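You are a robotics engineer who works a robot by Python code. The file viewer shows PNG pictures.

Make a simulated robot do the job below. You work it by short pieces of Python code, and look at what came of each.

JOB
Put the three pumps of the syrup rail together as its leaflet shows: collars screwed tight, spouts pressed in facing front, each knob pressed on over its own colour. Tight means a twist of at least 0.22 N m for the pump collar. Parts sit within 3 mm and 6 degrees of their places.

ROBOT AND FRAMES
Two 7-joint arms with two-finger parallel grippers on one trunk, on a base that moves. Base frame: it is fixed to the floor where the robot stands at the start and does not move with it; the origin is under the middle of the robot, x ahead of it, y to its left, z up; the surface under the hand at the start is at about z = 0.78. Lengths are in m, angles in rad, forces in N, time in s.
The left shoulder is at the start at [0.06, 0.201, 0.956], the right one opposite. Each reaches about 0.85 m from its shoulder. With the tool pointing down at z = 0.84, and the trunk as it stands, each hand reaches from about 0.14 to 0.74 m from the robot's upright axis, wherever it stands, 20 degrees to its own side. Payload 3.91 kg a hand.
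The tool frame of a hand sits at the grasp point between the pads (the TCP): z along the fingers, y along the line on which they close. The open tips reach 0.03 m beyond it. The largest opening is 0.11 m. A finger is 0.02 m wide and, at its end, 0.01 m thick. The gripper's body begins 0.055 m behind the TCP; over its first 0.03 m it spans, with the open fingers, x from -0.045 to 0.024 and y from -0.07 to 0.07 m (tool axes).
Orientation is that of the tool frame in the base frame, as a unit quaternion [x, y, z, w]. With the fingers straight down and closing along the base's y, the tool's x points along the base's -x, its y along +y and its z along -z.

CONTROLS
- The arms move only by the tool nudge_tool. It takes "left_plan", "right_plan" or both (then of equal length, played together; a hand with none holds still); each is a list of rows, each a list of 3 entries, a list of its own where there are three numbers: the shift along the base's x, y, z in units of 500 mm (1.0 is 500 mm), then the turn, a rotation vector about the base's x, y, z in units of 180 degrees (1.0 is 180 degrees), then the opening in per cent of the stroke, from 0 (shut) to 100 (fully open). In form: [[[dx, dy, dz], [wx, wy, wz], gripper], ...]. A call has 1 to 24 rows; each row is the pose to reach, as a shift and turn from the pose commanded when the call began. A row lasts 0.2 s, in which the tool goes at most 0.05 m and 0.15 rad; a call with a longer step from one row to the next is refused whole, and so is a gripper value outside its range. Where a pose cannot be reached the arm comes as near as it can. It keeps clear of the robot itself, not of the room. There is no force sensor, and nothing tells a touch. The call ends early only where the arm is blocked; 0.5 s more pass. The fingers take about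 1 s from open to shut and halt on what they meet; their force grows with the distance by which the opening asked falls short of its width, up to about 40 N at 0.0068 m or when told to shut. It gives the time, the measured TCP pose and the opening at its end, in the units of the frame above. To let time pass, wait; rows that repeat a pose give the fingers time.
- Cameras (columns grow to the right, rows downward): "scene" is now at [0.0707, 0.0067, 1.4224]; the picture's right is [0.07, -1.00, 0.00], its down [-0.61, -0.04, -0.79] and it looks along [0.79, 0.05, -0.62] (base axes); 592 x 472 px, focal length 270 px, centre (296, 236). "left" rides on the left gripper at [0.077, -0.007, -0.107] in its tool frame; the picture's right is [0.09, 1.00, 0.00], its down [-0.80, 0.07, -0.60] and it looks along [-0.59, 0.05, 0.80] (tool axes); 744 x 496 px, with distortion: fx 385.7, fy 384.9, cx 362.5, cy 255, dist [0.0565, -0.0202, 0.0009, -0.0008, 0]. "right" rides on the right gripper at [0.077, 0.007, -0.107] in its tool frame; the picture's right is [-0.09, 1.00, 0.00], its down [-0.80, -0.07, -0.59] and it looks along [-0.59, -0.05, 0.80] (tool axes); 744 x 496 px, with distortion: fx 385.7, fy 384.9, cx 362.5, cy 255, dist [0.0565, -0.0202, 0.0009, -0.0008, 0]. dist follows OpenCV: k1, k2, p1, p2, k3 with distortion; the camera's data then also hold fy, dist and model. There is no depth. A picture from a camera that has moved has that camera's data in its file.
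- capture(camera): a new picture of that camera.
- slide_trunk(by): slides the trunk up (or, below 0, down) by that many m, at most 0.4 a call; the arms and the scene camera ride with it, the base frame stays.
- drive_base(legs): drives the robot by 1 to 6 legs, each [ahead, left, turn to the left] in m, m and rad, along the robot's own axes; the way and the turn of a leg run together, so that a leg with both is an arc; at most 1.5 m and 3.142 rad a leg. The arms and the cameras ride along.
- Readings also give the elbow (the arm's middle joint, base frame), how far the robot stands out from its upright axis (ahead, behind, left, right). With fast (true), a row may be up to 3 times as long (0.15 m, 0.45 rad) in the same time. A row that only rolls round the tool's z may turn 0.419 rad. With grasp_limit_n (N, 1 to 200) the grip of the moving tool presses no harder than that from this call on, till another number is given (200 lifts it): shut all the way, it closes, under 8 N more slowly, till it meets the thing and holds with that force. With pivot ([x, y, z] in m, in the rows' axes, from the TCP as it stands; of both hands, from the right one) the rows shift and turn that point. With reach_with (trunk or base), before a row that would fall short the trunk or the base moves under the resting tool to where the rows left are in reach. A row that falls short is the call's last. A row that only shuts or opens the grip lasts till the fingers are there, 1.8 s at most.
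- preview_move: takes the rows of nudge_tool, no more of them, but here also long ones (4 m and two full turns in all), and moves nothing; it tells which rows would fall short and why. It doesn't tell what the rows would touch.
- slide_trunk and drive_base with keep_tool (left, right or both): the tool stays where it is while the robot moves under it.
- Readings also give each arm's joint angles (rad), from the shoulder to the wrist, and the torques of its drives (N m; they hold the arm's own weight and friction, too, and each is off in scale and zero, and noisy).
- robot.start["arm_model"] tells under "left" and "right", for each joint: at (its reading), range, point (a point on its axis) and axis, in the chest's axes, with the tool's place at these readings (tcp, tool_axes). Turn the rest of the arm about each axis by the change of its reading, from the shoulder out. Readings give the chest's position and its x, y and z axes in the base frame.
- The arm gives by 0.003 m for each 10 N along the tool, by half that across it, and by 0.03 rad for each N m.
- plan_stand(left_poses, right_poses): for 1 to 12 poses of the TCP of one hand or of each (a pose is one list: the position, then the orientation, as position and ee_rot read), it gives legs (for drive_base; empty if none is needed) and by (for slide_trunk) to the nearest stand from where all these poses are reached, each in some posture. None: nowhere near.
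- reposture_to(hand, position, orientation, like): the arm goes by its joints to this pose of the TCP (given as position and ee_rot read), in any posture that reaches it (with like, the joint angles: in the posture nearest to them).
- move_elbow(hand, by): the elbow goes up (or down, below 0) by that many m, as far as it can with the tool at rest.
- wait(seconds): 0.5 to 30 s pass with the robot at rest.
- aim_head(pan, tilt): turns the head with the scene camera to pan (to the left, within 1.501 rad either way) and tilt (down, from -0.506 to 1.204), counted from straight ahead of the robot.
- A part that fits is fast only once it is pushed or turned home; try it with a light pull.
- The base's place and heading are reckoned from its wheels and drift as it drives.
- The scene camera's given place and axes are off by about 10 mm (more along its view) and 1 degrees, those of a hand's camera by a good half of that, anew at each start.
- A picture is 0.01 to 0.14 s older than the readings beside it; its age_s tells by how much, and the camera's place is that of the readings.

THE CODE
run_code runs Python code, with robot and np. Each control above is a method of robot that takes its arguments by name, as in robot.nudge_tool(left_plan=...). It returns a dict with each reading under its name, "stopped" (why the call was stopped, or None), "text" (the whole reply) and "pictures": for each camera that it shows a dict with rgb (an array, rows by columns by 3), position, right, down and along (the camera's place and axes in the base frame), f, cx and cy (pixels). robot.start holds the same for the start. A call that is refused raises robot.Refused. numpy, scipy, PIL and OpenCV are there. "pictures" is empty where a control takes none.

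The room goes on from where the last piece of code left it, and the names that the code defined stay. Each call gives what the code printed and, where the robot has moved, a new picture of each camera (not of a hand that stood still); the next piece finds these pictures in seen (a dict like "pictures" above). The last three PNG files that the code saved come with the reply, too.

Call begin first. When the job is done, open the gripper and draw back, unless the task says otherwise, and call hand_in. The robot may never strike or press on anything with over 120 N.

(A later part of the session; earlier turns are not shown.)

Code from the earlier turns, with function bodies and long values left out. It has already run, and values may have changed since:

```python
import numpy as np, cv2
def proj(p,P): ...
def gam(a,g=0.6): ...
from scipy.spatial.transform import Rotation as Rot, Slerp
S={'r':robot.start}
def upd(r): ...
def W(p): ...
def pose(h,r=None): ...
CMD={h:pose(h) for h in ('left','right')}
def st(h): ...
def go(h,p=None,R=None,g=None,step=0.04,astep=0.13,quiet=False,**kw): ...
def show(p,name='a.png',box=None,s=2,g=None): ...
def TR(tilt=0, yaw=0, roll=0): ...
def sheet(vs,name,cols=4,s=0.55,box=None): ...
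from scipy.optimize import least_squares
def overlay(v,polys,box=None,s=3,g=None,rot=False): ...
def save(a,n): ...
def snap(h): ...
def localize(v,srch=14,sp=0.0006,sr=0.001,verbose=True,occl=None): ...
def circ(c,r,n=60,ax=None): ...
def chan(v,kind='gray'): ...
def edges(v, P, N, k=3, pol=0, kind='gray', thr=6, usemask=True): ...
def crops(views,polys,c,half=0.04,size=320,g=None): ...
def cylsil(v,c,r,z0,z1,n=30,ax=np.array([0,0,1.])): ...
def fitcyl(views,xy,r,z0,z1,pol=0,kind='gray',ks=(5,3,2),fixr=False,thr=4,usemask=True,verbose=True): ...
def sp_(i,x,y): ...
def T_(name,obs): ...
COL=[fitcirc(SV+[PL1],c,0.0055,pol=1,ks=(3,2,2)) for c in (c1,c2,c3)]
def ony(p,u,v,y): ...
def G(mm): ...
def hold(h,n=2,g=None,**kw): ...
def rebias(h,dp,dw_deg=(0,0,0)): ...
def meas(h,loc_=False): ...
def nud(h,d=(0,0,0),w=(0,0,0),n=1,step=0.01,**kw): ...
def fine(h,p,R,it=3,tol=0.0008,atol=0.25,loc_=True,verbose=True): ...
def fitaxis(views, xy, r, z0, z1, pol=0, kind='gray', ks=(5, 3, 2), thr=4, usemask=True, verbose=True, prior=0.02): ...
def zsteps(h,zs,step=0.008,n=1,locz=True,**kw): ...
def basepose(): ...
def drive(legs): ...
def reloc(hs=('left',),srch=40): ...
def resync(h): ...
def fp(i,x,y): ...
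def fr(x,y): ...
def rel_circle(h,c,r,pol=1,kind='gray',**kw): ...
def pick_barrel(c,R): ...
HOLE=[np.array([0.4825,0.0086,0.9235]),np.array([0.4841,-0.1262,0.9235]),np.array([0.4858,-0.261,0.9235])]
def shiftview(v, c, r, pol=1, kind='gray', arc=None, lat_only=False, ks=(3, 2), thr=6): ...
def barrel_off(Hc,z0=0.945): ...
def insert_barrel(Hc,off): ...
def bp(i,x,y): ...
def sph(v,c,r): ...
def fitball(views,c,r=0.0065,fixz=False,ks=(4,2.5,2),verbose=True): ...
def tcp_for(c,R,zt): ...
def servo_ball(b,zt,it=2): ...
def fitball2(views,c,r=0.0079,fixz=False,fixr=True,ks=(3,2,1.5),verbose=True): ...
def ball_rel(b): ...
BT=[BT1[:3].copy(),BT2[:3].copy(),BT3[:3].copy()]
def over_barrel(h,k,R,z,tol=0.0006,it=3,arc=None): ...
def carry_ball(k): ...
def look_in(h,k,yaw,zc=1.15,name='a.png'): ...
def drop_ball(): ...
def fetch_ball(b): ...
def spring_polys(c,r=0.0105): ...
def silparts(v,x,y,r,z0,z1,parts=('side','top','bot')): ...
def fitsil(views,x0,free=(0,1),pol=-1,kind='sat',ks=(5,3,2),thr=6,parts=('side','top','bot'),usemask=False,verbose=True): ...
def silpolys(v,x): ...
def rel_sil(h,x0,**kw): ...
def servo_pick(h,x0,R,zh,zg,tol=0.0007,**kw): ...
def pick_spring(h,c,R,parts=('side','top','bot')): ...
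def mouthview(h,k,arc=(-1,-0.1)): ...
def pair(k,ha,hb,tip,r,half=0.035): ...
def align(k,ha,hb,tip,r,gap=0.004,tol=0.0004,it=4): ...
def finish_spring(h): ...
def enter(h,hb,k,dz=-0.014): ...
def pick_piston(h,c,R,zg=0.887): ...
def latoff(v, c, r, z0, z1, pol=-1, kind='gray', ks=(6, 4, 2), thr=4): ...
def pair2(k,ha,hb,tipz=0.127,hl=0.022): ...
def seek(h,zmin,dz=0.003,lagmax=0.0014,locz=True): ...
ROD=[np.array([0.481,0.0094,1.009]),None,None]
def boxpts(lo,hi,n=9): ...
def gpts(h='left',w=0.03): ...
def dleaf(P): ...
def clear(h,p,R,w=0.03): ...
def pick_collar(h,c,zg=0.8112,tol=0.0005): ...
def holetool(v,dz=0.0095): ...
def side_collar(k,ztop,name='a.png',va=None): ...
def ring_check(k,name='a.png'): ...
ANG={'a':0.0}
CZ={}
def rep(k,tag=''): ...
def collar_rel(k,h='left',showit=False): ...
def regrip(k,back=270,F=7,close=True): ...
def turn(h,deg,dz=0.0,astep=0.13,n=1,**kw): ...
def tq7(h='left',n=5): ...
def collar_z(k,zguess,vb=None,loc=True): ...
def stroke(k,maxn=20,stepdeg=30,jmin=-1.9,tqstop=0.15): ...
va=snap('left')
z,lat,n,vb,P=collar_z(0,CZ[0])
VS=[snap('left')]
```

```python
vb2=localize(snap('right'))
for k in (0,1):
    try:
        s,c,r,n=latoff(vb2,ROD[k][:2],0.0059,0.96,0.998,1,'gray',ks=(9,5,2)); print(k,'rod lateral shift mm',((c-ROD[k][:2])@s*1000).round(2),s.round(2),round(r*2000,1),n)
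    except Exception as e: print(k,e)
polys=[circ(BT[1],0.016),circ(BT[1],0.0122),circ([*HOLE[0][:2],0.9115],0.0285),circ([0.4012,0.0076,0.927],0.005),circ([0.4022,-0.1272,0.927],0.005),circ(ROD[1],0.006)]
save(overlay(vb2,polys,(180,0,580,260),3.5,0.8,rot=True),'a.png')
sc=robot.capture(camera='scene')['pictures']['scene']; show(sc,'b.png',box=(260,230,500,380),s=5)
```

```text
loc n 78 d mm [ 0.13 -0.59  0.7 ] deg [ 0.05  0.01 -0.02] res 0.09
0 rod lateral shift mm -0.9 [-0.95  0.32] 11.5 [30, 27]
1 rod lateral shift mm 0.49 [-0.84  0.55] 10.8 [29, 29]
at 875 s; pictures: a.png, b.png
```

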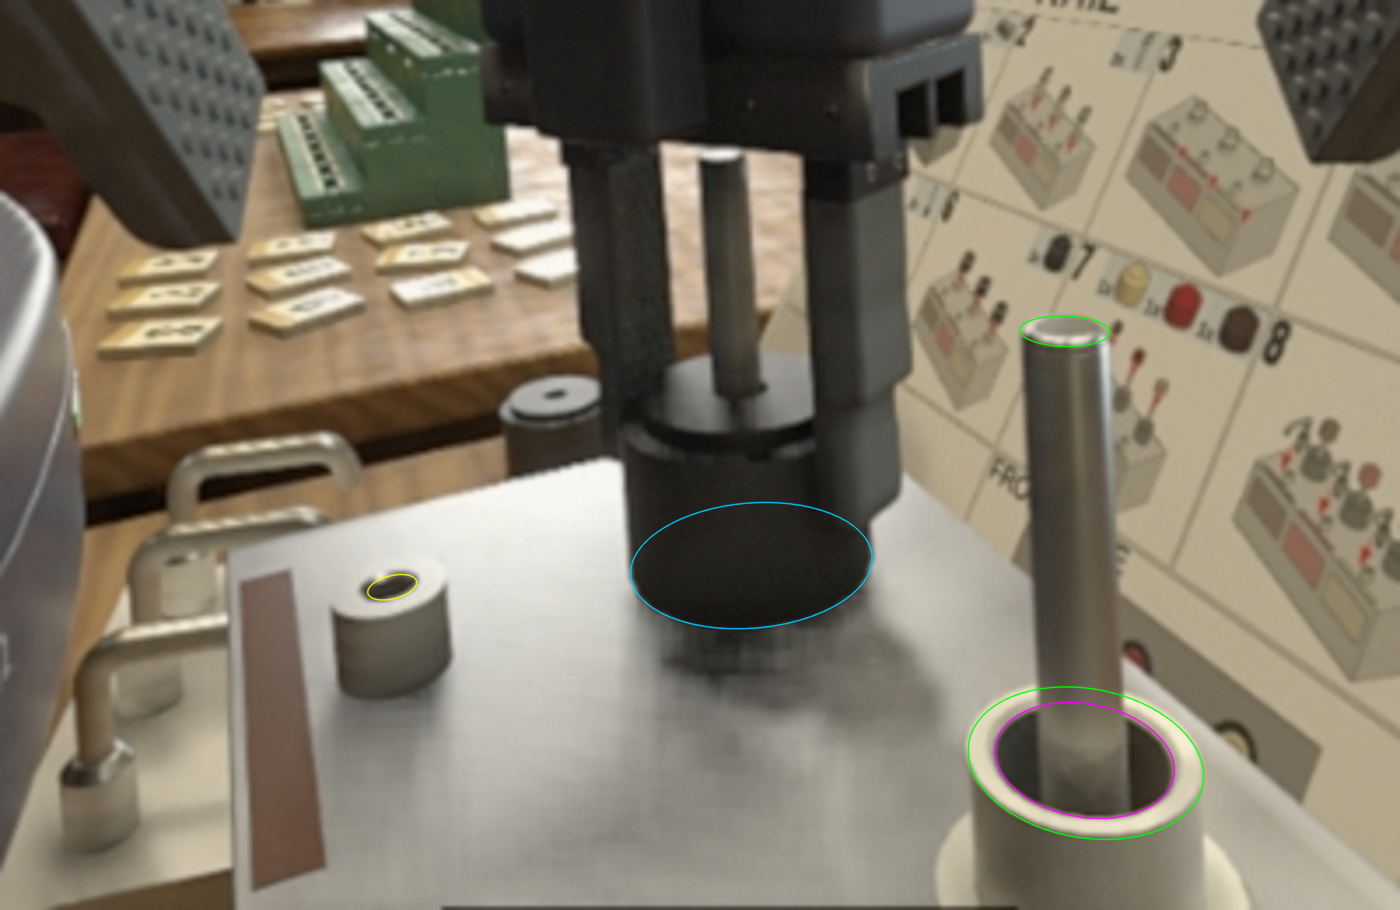

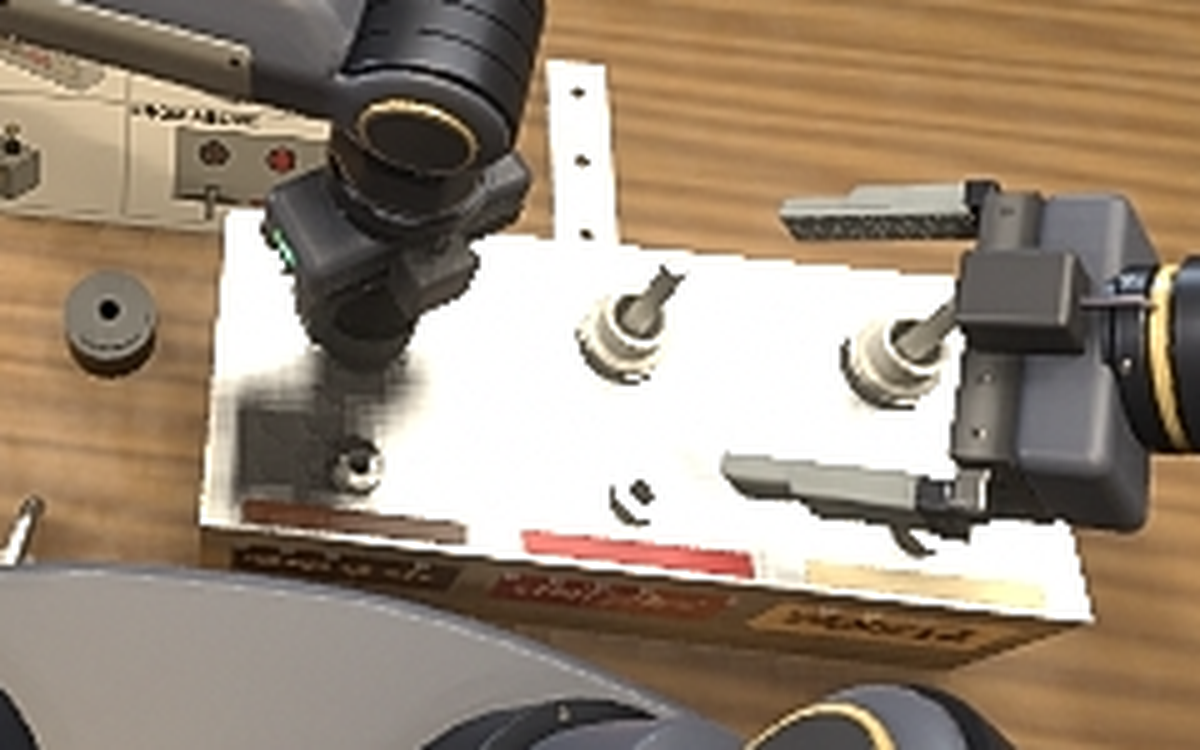

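```python
hold('left',2,grasp_limit_n=10); rep(0)
for i in range(5):
    turn('left',-1.5,0,astep=0.01,n=1); ANG['a']+=1.5; rep(0); t=S['r']['left_joint torques'][6]
    if abs(t)>0.445: break
print('rest',tq7(n=3)); VS.append(snap('left'))
sheet([gam(v['rgb'],0.5) for v in (VS[0],VS[-1])],'a.png',cols=2,s=3.5,box=(250,100,460,300))
```

```text
ang 1104 collar z 0.9115 lat 0.0 n 40 tcp [0.4823 0.008  0.9617] err [ 0.5  1.3 -1.2] [0.1 0.2 0.7] j7 -0.80 tq [-5.09, -12.65, 6.38, -0.59, 0.09, 0.14, -0.24] w 0.0536
 ang 1106 collar z 0.9114 lat 0.0 n 40 tcp [0.4823 0.0079 0.9617] err [ 0.5  1.2 -1.2] [0.1 0.2 0.6] j7 -0.83 tq [-6.27, -13.02, 7.47, -0.72, -0.09, -0.48, -0.48] w 0.0536
rest [-0.37 -0.36 -0.32]
at 878 s; pictures: scene, a.png
```

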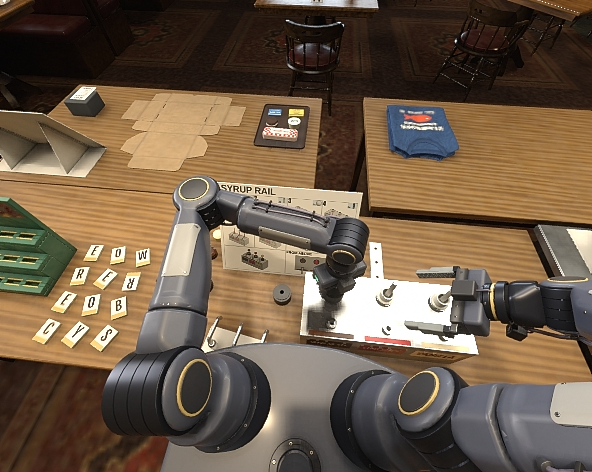

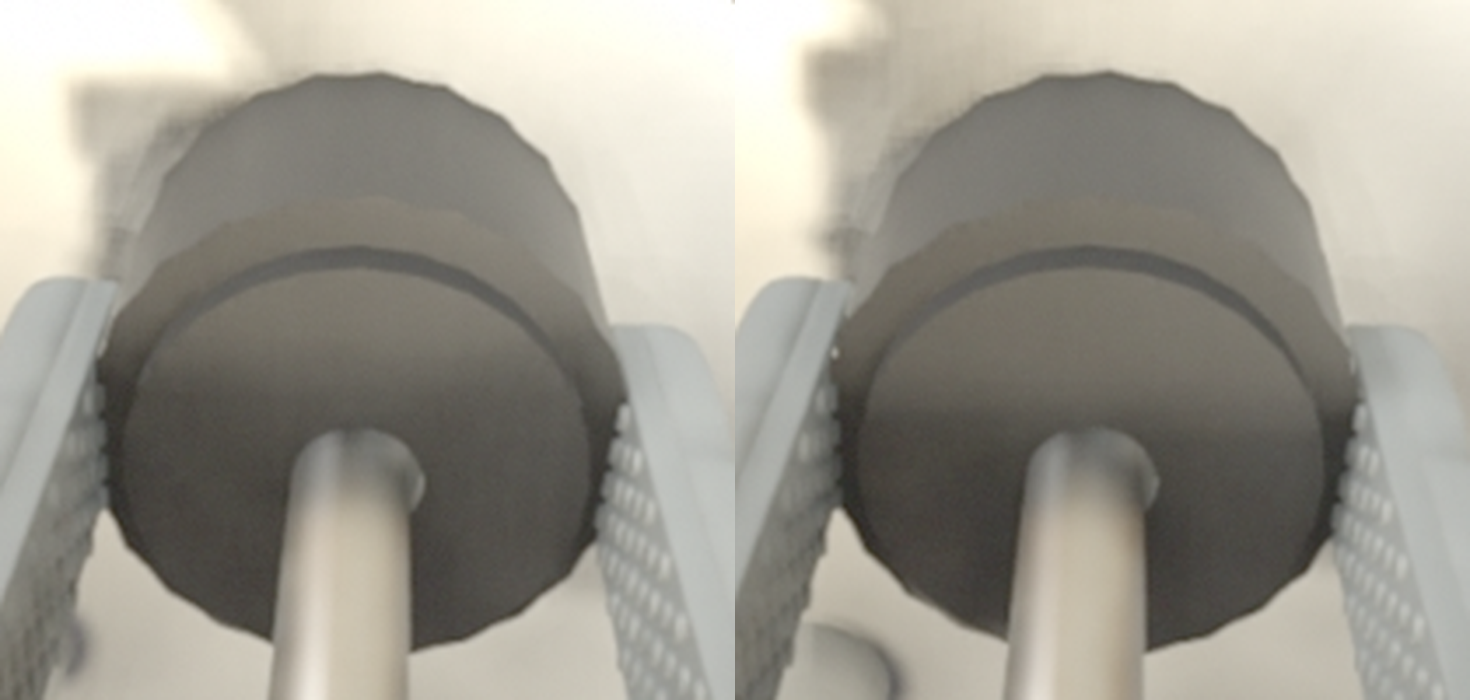

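```python
hold('left',3,g=G(76)); nud('left',[0,0,0.13],step=0.02,n=0)
go('left',[0.49,0.10,1.11],TR(0,0,-10)); 
upd(robot.move_elbow(hand='left',by=0.15)); st('left'); print('elbow',W(S['r']['left_elbow']).round(3))
go('right',[0.43,-0.20,1.10],TR(47,72),quiet=True); go('right',[0.43,-0.30,1.10],TR(47,72),quiet=True); go('right',[0.43,-0.30,1.068],TR(47,72))
go('left',[0.52,0.30,1.06],TR(0,0,-10),g=G(80),quiet=True); hold('left',1); v=fine('left',[0.52,0.30,1.06],TR(0,0,-10),it=1); resync('left'); CMD['left']=(CMD['left'][0],CMD['left'][1])
go('left',[COL[0][0],COL[0][1],0.95],TR(0,0,-10),step=0.025,quiet=True)
go('left',[COL[0][0],COL[0][1],0.87],TR(0,0,-10),step=0.025); hold('left',1); print('elbow',W(S['r']['left_elbow']).round(3))
d,v,x=rel_circle('left',[COL[0][0],COL[0][1],0.8018],0.0065,pol=1,ks=(6,4,2))
```

```text
left p [0.4905 0.1006 1.1111] err mm [0.5 0.6 1.1] deg [ 0.3 -0.3  0.2] w 0.0758 q [0.216, 0.71, 1.213, 1.957, -0.862, 1.396, 1.203] tq [-4.29, -10.43, 4.91, -4.41, 0.02, 0.06, -0.05]
left p [0.4895 0.1004 1.1119] err mm [-0.5  0.4  1.9] deg [ 0.1 -0.3  0.1] w 0.0758 q [-0.99, 0.393, -0.387, 1.955, -0.168, 1.03, 0.532] tq [-2.36, -6.41, 0.83, -6.31, -0.06, 0.05, -0.01]
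elbow [0.287 0.273 1.477]
right p [ 0.4291 -0.3001  1.0651] err mm [-0.9 -0.1 -2.9] deg [ 0.1  0.2 -0.1] w 0.1102 q [0.812, 0.159, -0.236, 1.993, 0.478, 1.3, -2.543] tq [-2.66, -8.8, 1.09, -2.83, 0.25, 0.73, 0.04]
 fine left e mm [-2.55 -1.28 -0.17] deg [ 0.21  0.2  -0.08] n 55
 fine left e mm [-0.25 -1.5   0.99] deg [-0.27  0.01 -0.04] n 52
resync left [ 2.5  2.6 -0.8]
left p [0.5164 0.4084 0.8686] err mm [-2.4 -2.7 -1.4] deg [-0.2  0.1  0.1] w 0.0799 q [0.117, 0.723, -0.438, 2.037, -0.098, 0.283, -0.524] tq [-4.58, -11.71, 0.13, -2.03, -0.07, -0.07, -0.03]
elbow [0.431 0.379 1.377]
c [0.5193 0.41   0.8018] dia mm 12.88 [(72, 0.08)]
  rel mm [  2.3   2.5 -68.5]
at 900 s; pictures: scene, right, left
```

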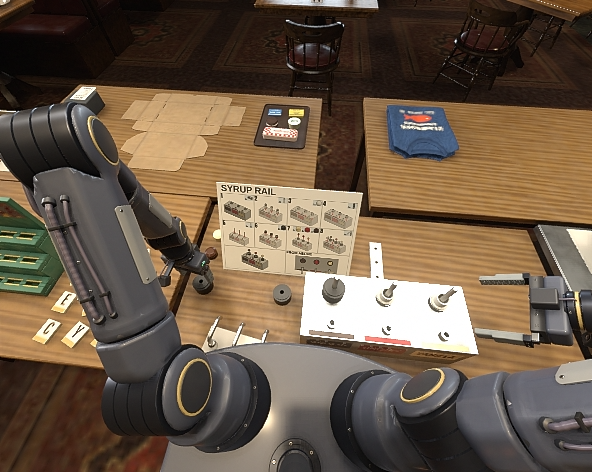

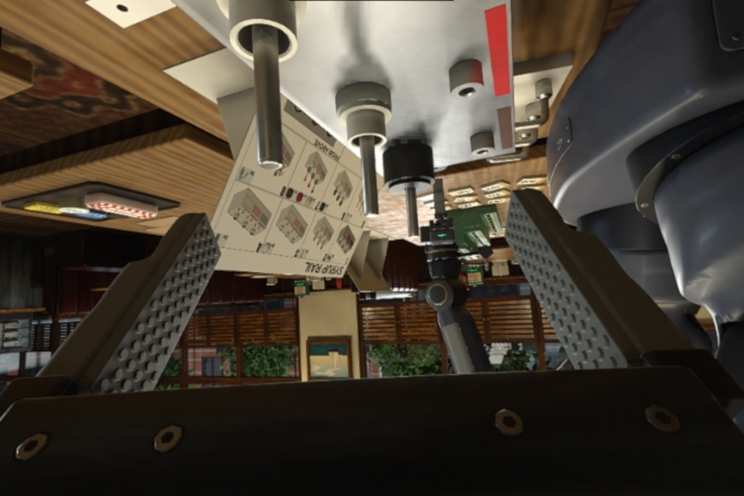

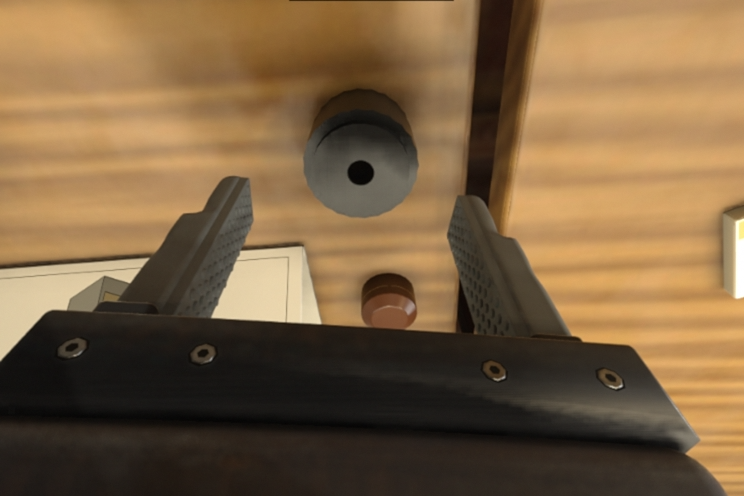

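```python
v,x=pick_collar('left',x)
hold('left',1,g=G(64)); hold('left',3,g=0,grasp_limit_n=20); st('left'); va=snap('left'); zg=(va['tp'][2]+pose('left')[0][2])/2; print(zg)
nud('left',[0,0,0.03],step=0.008); st('left'); vb=snap('left')
sheet([gam(va['rgb'],0.6),gam(vb['rgb'],0.6)],'a.png',cols=2,s=2.6,box=(210,80,510,340))
holetool(va,zg-0.8018); holetool(vb,zg-0.8018)
```

```text
c [0.5193 0.41   0.8018] dia mm 12.88 [(72, 0.08)]
  rel mm [  2.3   2.5 -68.5]
c [0.5192 0.4115 0.8018] dia mm 13.15 [(72, 0.11)]
  rel mm [  0.2  -1.4 -10.4]
c [0.5181 0.4104 0.8018] dia mm 13.11 [(72, 0.09)]
  rel mm [ 0.1  0.1 -9.6]
left p [0.5191 0.4103 0.8114] err mm [-2.2 -2.3  1.1] deg [-0.1  0.1  0.1] w 0.0799 q [0.215, 0.899, -0.384, 1.965, -0.089, 0.162, -0.532] tq [-4.3, -12.94, 0.22, -1.21, -0.06, -0.01, -0.02]
left p [0.5188 0.4101 0.8119] err mm [-2.4 -2.5  1.6] deg [-0.   0.1  0.1] w 0.0571 q [0.211, 0.901, -0.386, 1.965, -0.089, 0.161, -0.531] tq [-4.76, -12.75, 0.36, -1.85, -0.03, -0.06, -0.03]
0.8116922965348193
left p [0.519  0.4093 0.841 ] err mm [-2.2 -3.2  0.7] deg [-0.   0.1  0.1] w 0.0571 q [0.169, 0.813, -0.408, 2.0, -0.096, 0.22, -0.525] tq [-4.48, -11.87, 0.16, -2.52, -0.02, 0.01, 0.03]
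hole in tool mm [-0.19  0.08  9.89] dia 13.15
hole in tool mm [-0.51  0.08  9.89] dia 12.68
at 907 s; pictures: scene, left, a.png
```

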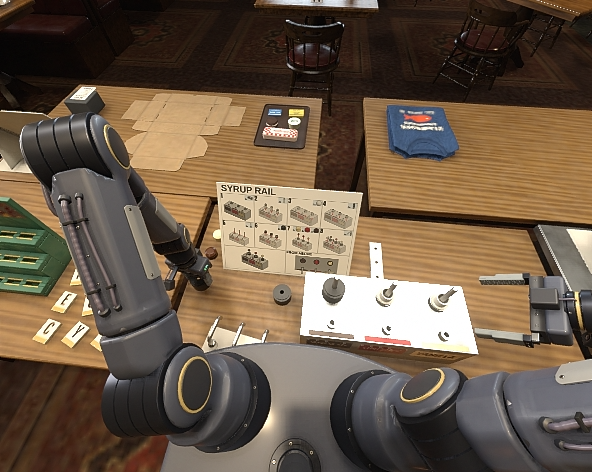

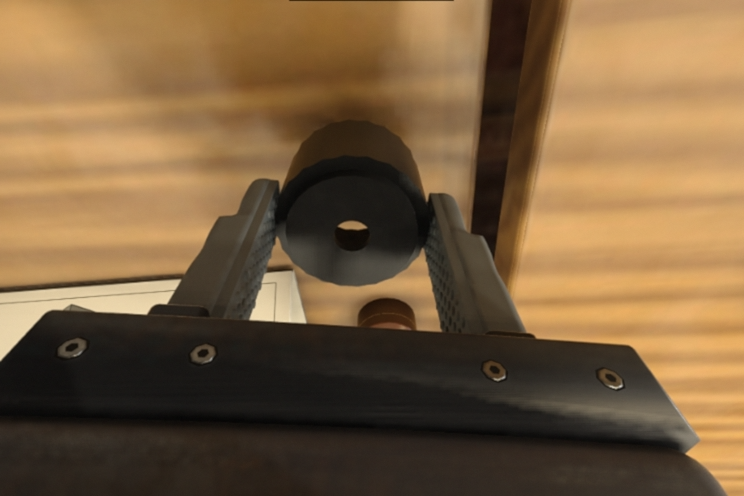

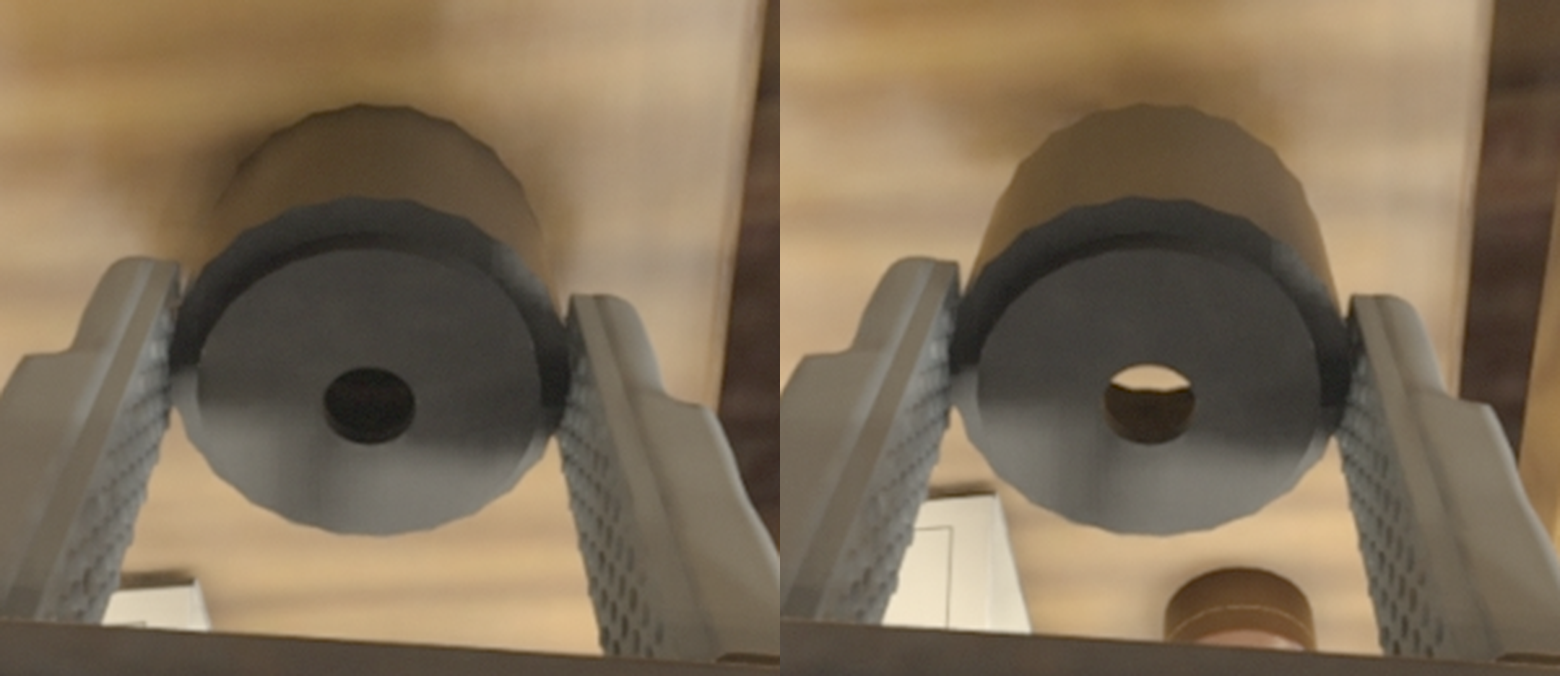

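```python
rebias('left',[-0.0022,-0.0025,0.0008])
def collar_approach(k,R):
    go('left',[CMD['left'][0][0],CMD['left'][0][1],1.10],None,step=0.025,quiet=True)
    go('left',[ROD[k][0],ROD[k][1],1.10],R,step=0.025,quiet=True)
    go('left',[ROD[k][0],ROD[k][1],1.066],R,step=0.012); hold('left',1)
    pm,Rm,va=meas('left',True); w=np.degrees(Rot.from_matrix(R@Rm.T).as_rotvec()); print('tcp',pm.round(4),'rot err',w.round(2),'n',va.get('n'))
    l,s=side_collar(k,pm[2]-0.0115,va=va)
    sa=Rm[:2,1]/np.linalg.norm(Rm[:2,1]); off=np.linalg.solve(np.array([sa,s]),[(pm[:2]-ROD[k][:2])@sa,l]); print('off',(off*1000).round(2))
    assert np.abs(off).max()<0.005
    nud('left',[-off[0],-off[1],0],w=[0.6*w[0],0.6*w[1],0],n=0)
    nud('left',[0,0,1.027-pm[2]],step=0.008,n=2)
    pm,Rm,va=meas('left',True); print('tcp',pm.round(4),'vs rod',((pm-ROD[k])*1000).round(1),np.degrees(Rot.from_matrix(R@Rm.T).as_rotvec()).round(2),va.get('n'))
    return side_collar(k,pm[2]-0.0115,va=va)
RC1=TR(0,0,-18)
l,s=collar_approach(1,RC1)
```

```text
left p [ 0.4825 -0.126   1.0638] err mm [-0.5 -0.  -2.2] deg [-0.2  0.1  0. ] w 0.0571 q [-1.066, 0.932, -0.113, 1.429, -0.108, 1.077, 0.728] tq [-3.14, -14.25, 1.13, -7.1, 0.0, -0.14, 0.01]
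tcp [ 0.4836 -0.1247  1.065 ] rot err [ 0.19 -0.2   0.15] n 41
side: collar-rod lateral -1.09 mm along [-0.94  0.33] dia 56.9 9.7 [30, 30] [30, 30] rod vs model 1.10
off [1.49 0.94]
tcp [ 0.4827 -0.1257  1.0277] vs rod [-0.3  0.2 18.7] [0.   0.25 0.  ] 24
side: collar-rod lateral 0.74 mm along [-0.94  0.33] dia 57.3 11.4 [30, 27] [28, 29] rod vs model 0.30
at 919 s; pictures: scene, left, a.png
```

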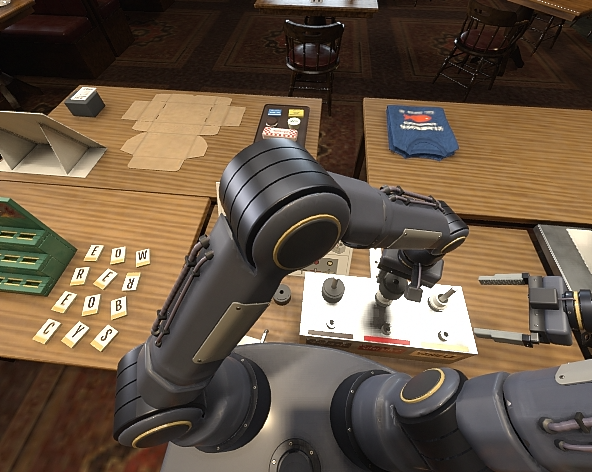

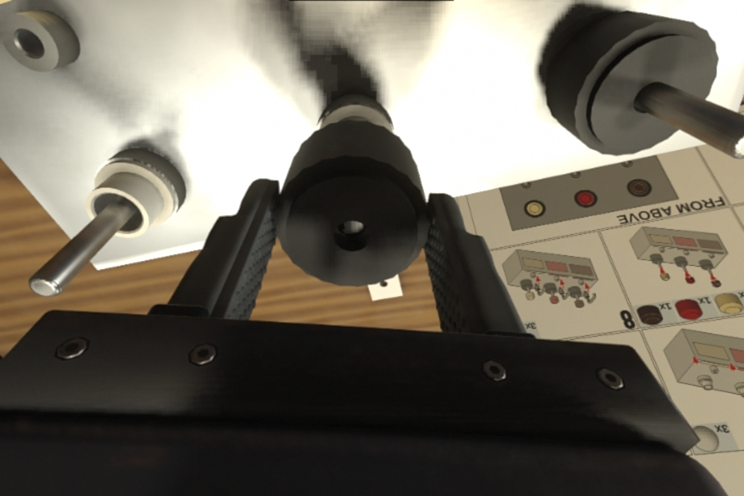

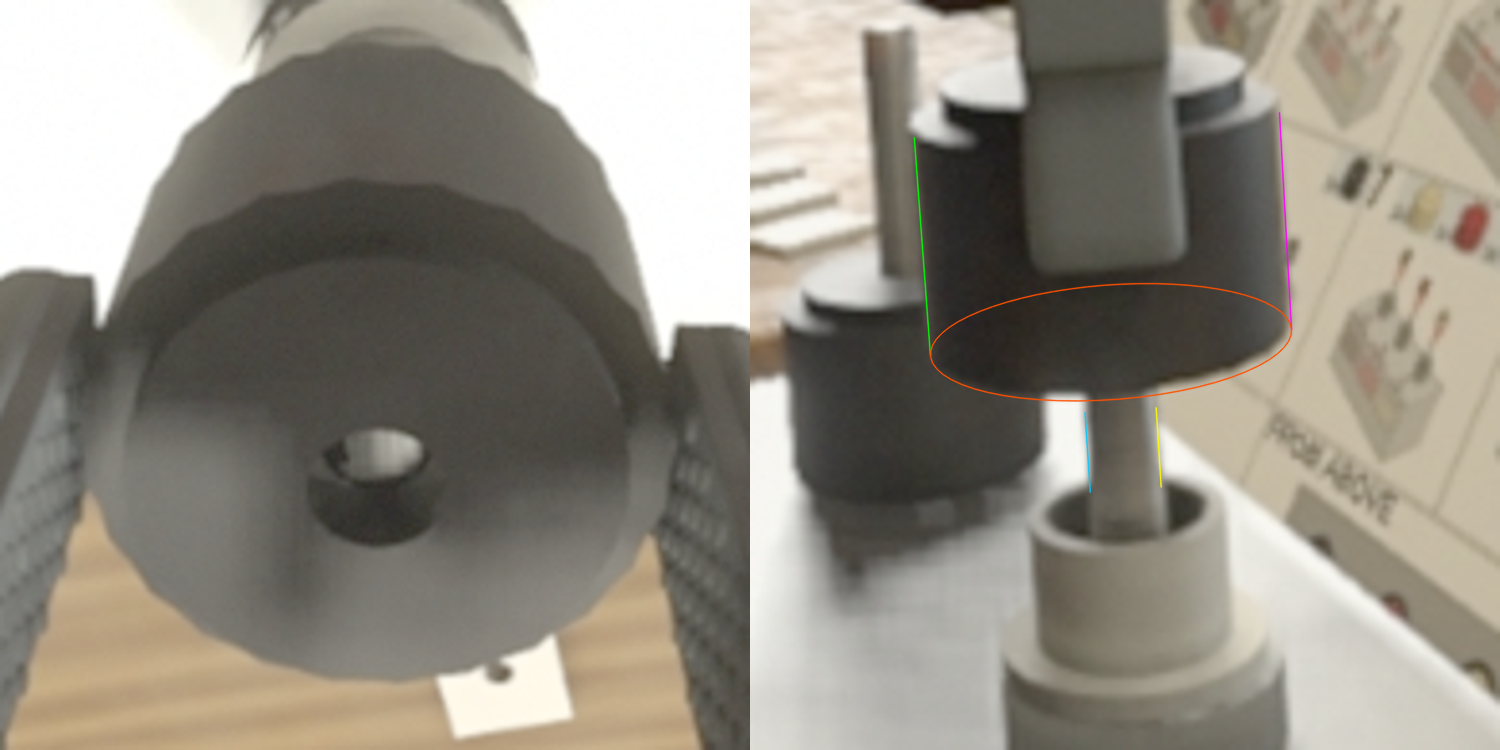

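```python
def collar_down(k,l,s):
    nud('left',[-0.85*l*s[0],-0.85*l*s[1],0],n=1)
    pm,Rm,va=meas('left',True); bias=pm[2]-CMD['left'][0][2]; print('bias',round(bias*1000,1))
    z0=CMD['left'][0][2]
    ok,v=seek('left',z0-0.0121,dz=0.003,lagmax=0.0018+bias); assert not ok
    ok,v=seek('left',0.985,dz=0.009,lagmax=0.0018+bias); assert not ok
    return ring_check(k)
l,s,pm,Rm=collar_down(1,l,s)
```

```text
bias -0.5
cmd z 1.0250 meas [ 0.4839 -0.1262  1.0237] lag -1.3 n 24 tq [-3.27, -14.86, 0.78, -5.99, -0.03, -0.12, 0.02] w 0.0571
cmd z 1.0220 meas [ 0.4835 -0.1264  1.0217] lag -0.3 n 23 tq [-3.29, -14.41, 0.75, -5.6, -0.02, -0.17, 0.0] w 0.0571
cmd z 1.0190 meas [ 0.483  -0.1253  1.0181] lag -1.0 n 23 tq [-2.97, -15.25, 0.73, -5.92, -0.05, -0.13, -0.03] w 0.0571
cmd z 1.0160 meas [ 0.4828 -0.1256  1.0154] lag -0.6 n 22 tq [-3.18, -14.96, 0.86, -5.87, -0.02, -0.13, 0.04] w 0.0571
cmd z 1.0070 meas [ 0.4827 -0.1261  1.0064] lag -0.6 n 18 tq [-3.36, -15.11, 0.57, -5.82, -0.02, -0.15, 0.03] w 0.0571
cmd z 0.9980 meas [ 0.4819 -0.1248  0.9977] lag -0.3 n 17 tq [-3.06, -14.93, 0.8, -5.8, -0.03, -0.12, -0.02] w 0.0571
cmd z 0.9890 meas [ 0.483  -0.1267  0.9887] lag -0.3 n 0 tq [-3.14, -15.03, 0.85, -5.06, 0.01, -0.15, -0.01] w 0.0571
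tcp [ 0.483  -0.1267  0.9887] vs hole [-1.1 -0.5] n 0 tilt [ 0.19 -0.16]
side: collar-ring lateral 1.59 mm along [-0.94  0.34] dia 56.1 45.6 [30, 30] [30, 30] ring vs model 0.44
at 924 s; pictures: scene, left, a.png
```

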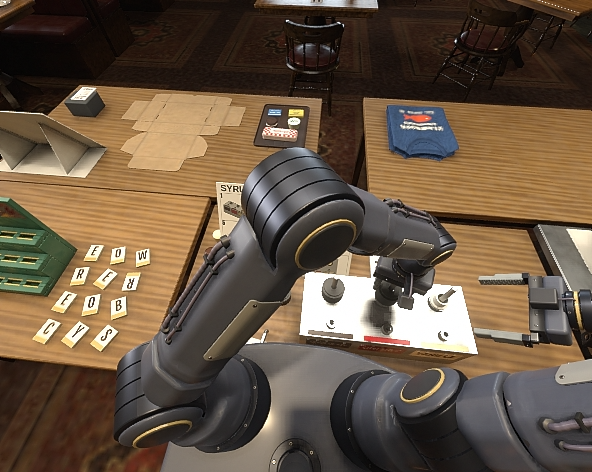

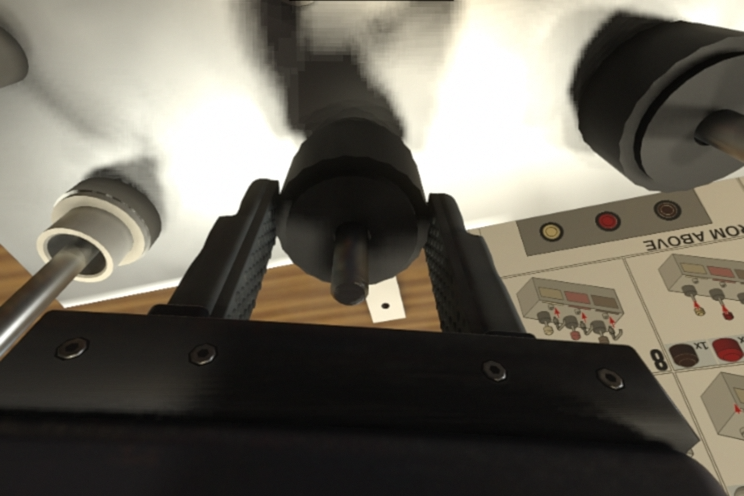

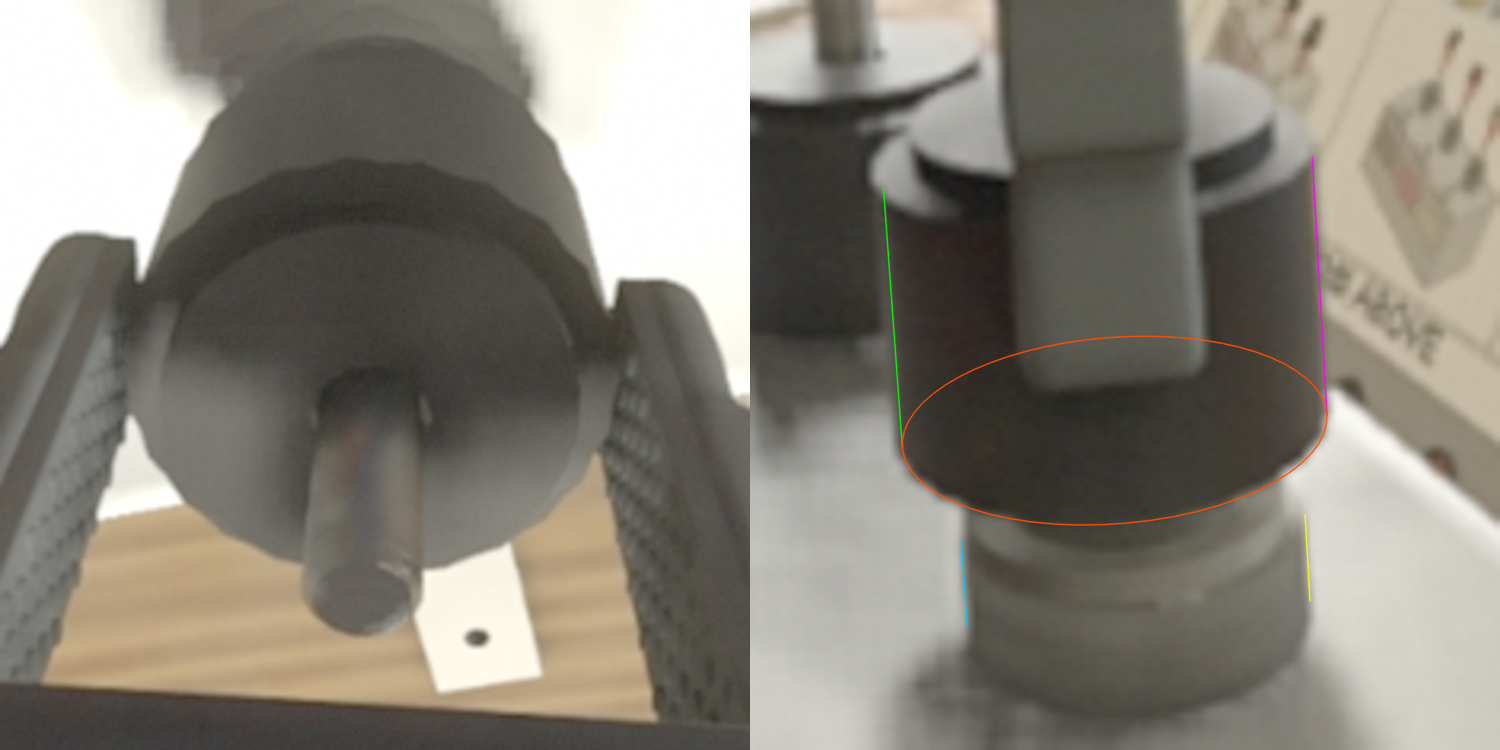

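```python
nud('left',[0.0016,-0.0005,-0.003],step=0.003,n=2)
l,s,pm,Rm=ring_check(1,'b.png')
assert abs(l)<0.002
nud('left',[-0.8*l*s[0],-0.8*l*s[1],-0.005],step=0.003,n=1)
ok,v=seek('left',0.968,dz=0.002,lagmax=0.001)
print(ok)
CZ[1]=0.9205; ANG['a']=0; vb,P=rep(1)
va=snap('left')
sheet(crops([va],[],[*ROD[1][:2],0.96],0.045,750,0.5)+[np.ascontiguousarray(i[::-1,::-1]) for i in crops([vb],[P],[*ROD[1][:2],0.94],0.05,750,0.6)],'a.png',cols=2,s=1)
```

```text
tcp [ 0.4846 -0.1268  0.9865] vs hole [ 0.5 -0.6] n 0 tilt [ 0.25 -0.15]
side: collar-ring lateral -0.43 mm along [-0.94  0.34] dia 56.5 45.6 [30, 26] [30, 30] ring vs model 0.44
cmd z 0.9790 meas [ 0.4834 -0.127   0.9785] lag -0.5 n 0 tq [-3.37, -15.25, 0.93, -5.56, -0.01, -0.11, 0.0] w 0.0571
cmd z 0.9770 meas [ 0.4839 -0.1261  0.9765] lag -0.5 n 0 tq [-3.14, -15.71, 0.73, -5.57, -0.05, -0.13, -0.02] w 0.0571
cmd z 0.9750 meas [ 0.4838 -0.1255  0.975 ] lag -0.0 n 0 tq [-3.76, -14.89, 0.61, -5.17, -0.08, -0.05, 0.04] w 0.0571
cmd z 0.9730 meas [ 0.4834 -0.127   0.9725] lag -0.5 n 0 tq [-4.0, -15.04, -0.25, -5.42, -0.27, 0.86, 0.08] w 0.0571
cmd z 0.9710 meas [ 0.4834 -0.127   0.9725] lag 1.5 n 0 tq [-2.97, -13.04, 0.72, -4.7, -0.05, 0.1, 0.0] w 0.0571
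True
 ang 0 collar z 0.9202 lat 0.0 n 40 tcp [ 0.4836 -0.1267  0.9724] err [0.2 0.8 1.4] [-0.5 -0.   0.1] j7 0.74 tq [-2.97, -13.04, 0.72, -4.7, -0.05, 0.1, 0.0] w 0.0571
at 929 s; pictures: scene, left, b.png, a.png
```

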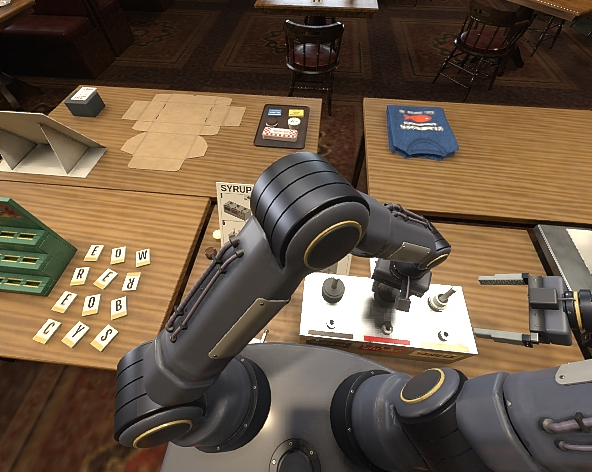

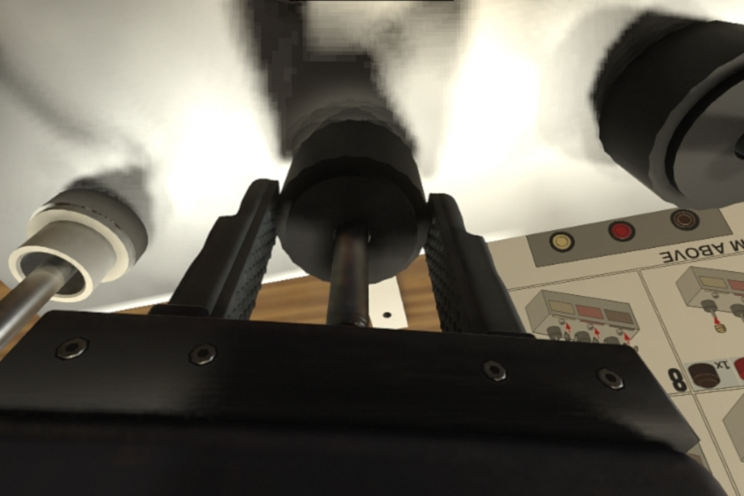

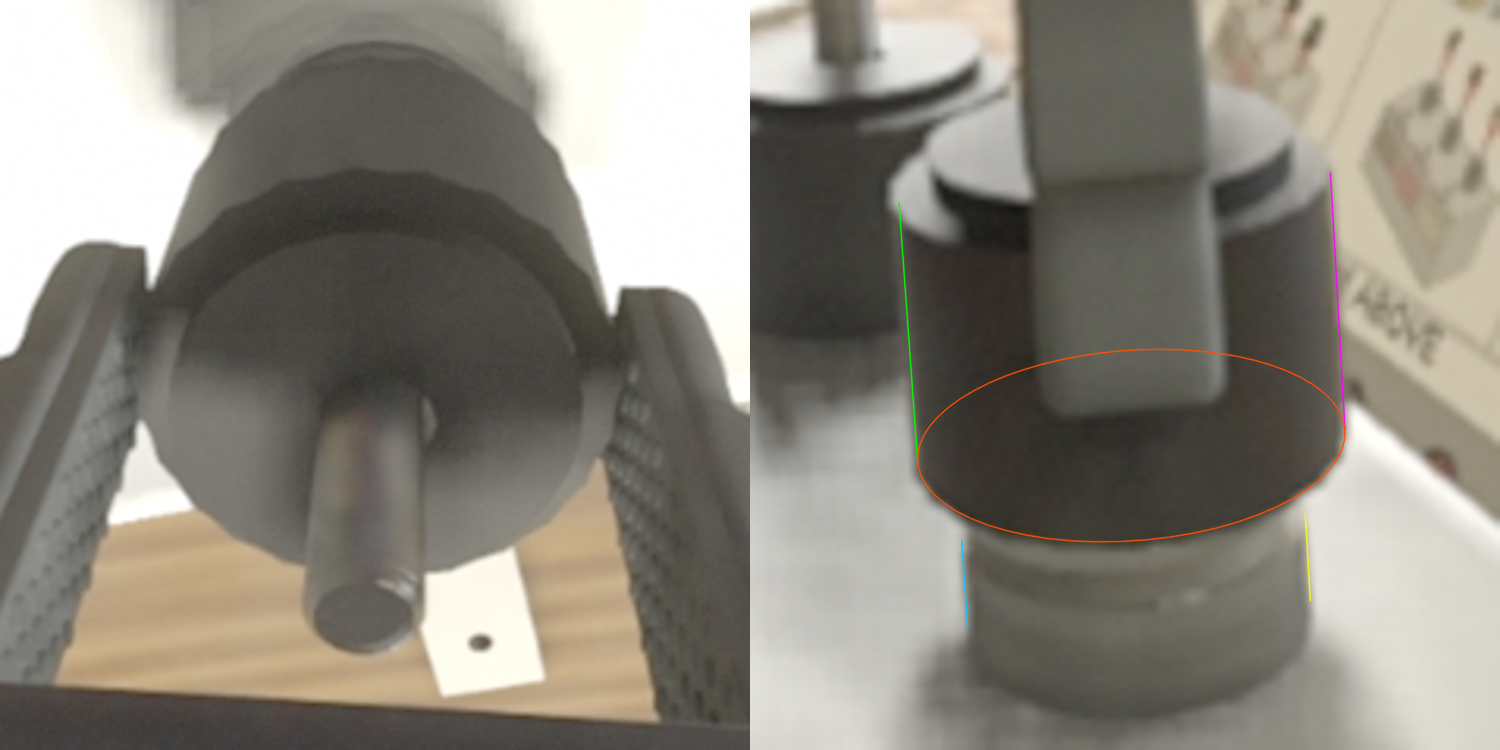

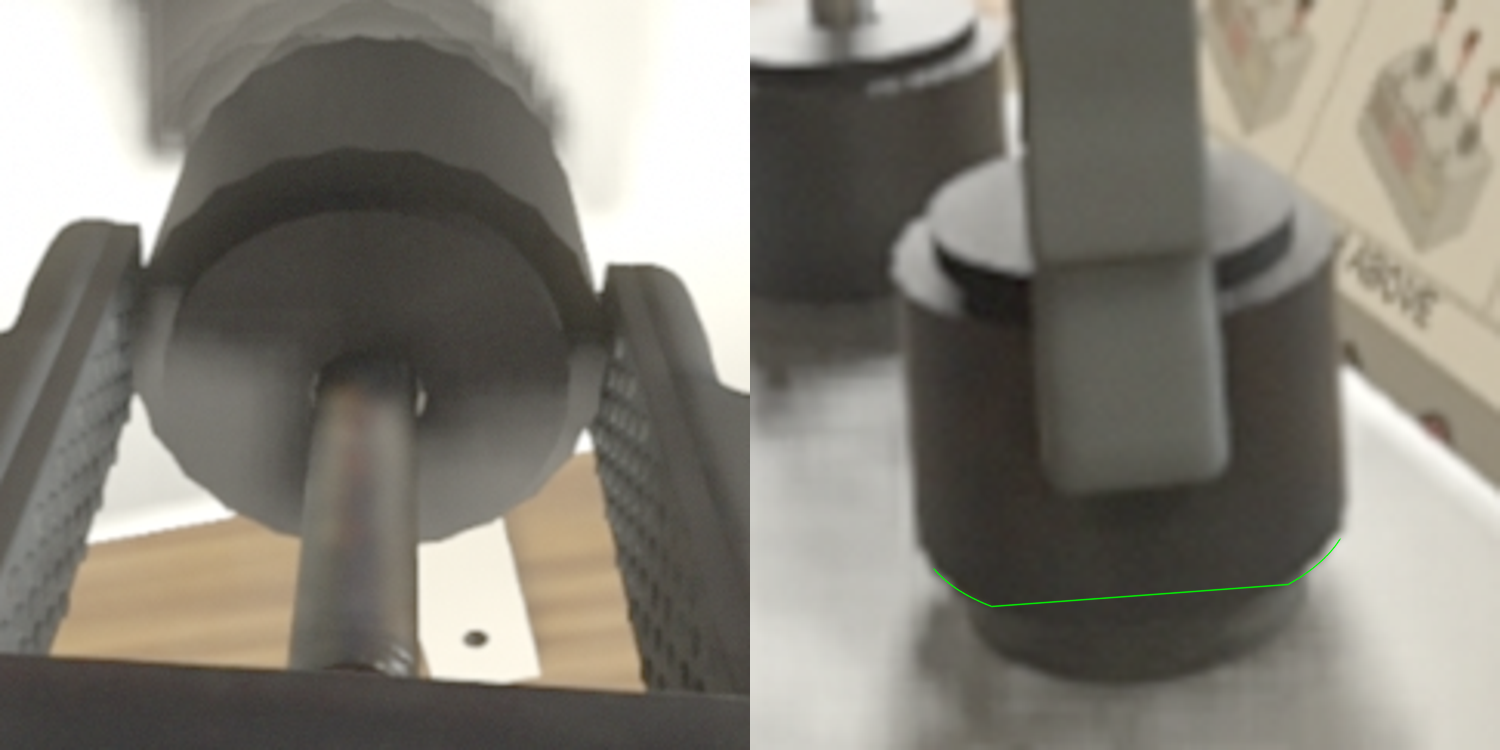

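```python
def start_thread(k):
    z0=CZ[k]; nud('left',[0,0,0.0003],n=0)
    for i in range(3):
        turn('left',-30,-0.0001); ANG['a']+=30; rep(k)
        assert abs(S['r']['left_joint torques'][6])<0.2
    print('sank mm',round((z0-CZ[k])*1000,2)); assert z0-CZ[k]>0.0004
    hold('left',1,grasp_limit_n=10)
    return stroke(k,jmin=-1.5,tqstop=0.17)
print(start_thread(1)); print('elbow',W(S['r']['left_elbow']).round(3)); st('left')
```

```text
ang 30 collar z 0.9199 lat 0.0 n 40 tcp [ 0.4838 -0.1266  0.9721] err [0.4 0.8 0.9] [-0.2  0.1  0.2] j7 0.32 tq [-3.76, -14.02, 1.53, -4.9, -0.21, -0.04, -0.05] w 0.0571
 ang 60 collar z 0.9196 lat 0.0 n 40 tcp [ 0.4839 -0.1266  0.9719] err [0.5 0.9 0.8] [-0.2  0.3  0.2] j7 -0.11 tq [-3.65, -13.52, 2.1, -4.74, -0.1, 0.15, -0.1] w 0.0571
 ang 90 collar z 0.9195 lat 0.0 n 40 tcp [ 0.4857 -0.1269  0.9719] err [2.3 0.6 0.9] [ 0.1  0.3 -0.2] j7 -0.55 tq [-3.9, -13.92, 3.15, -4.8, 0.02, -0.05, -0.06] w 0.0571
sank mm 0.72
 ang 120 collar z 0.9191 lat 0.0 n 39 tcp [ 0.4858 -0.127   0.9717] err [2.4 0.5 0.9] [0.1 0.3 0.3] j7 -1.00 tq [-4.45, -13.68, 4.12, -3.53, 0.28, -0.18, -0.07] w 0.0574
 ang 150 collar z 0.9189 lat 0.0 n 40 tcp [ 0.4858 -0.127   0.9714] err [2.4 0.4 0.9] [ 0.2  0.1 -0.2] j7 -1.46 tq [-3.56, -13.9, 3.23, -3.07, 0.0, 0.66, -0.04] w 0.0574
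 ang 180 collar z 0.9186 lat 0.0 n 38 tcp [ 0.4839 -0.1275  0.9715] err [0.5 0.  1.2] [ 0.3 -0.1 -0.1] j7 -1.93 tq [-3.66, -13.8, 4.05, -3.06, -0.01, 0.6, -0.04] w 0.0574
range
elbow [0.47  0.144 1.331]
left p [ 0.4839 -0.1275  0.9715] err mm [0.5 0.  1.2] deg [ 0.3 -0.1 -0.1] w 0.0574 q [-0.604, 1.183, 0.552, 1.489, -0.85, 1.066, -1.929] tq [-3.66, -13.8, 4.05, -3.06, -0.01, 0.6, -0.04]
at 937 s; pictures: scene, left
```

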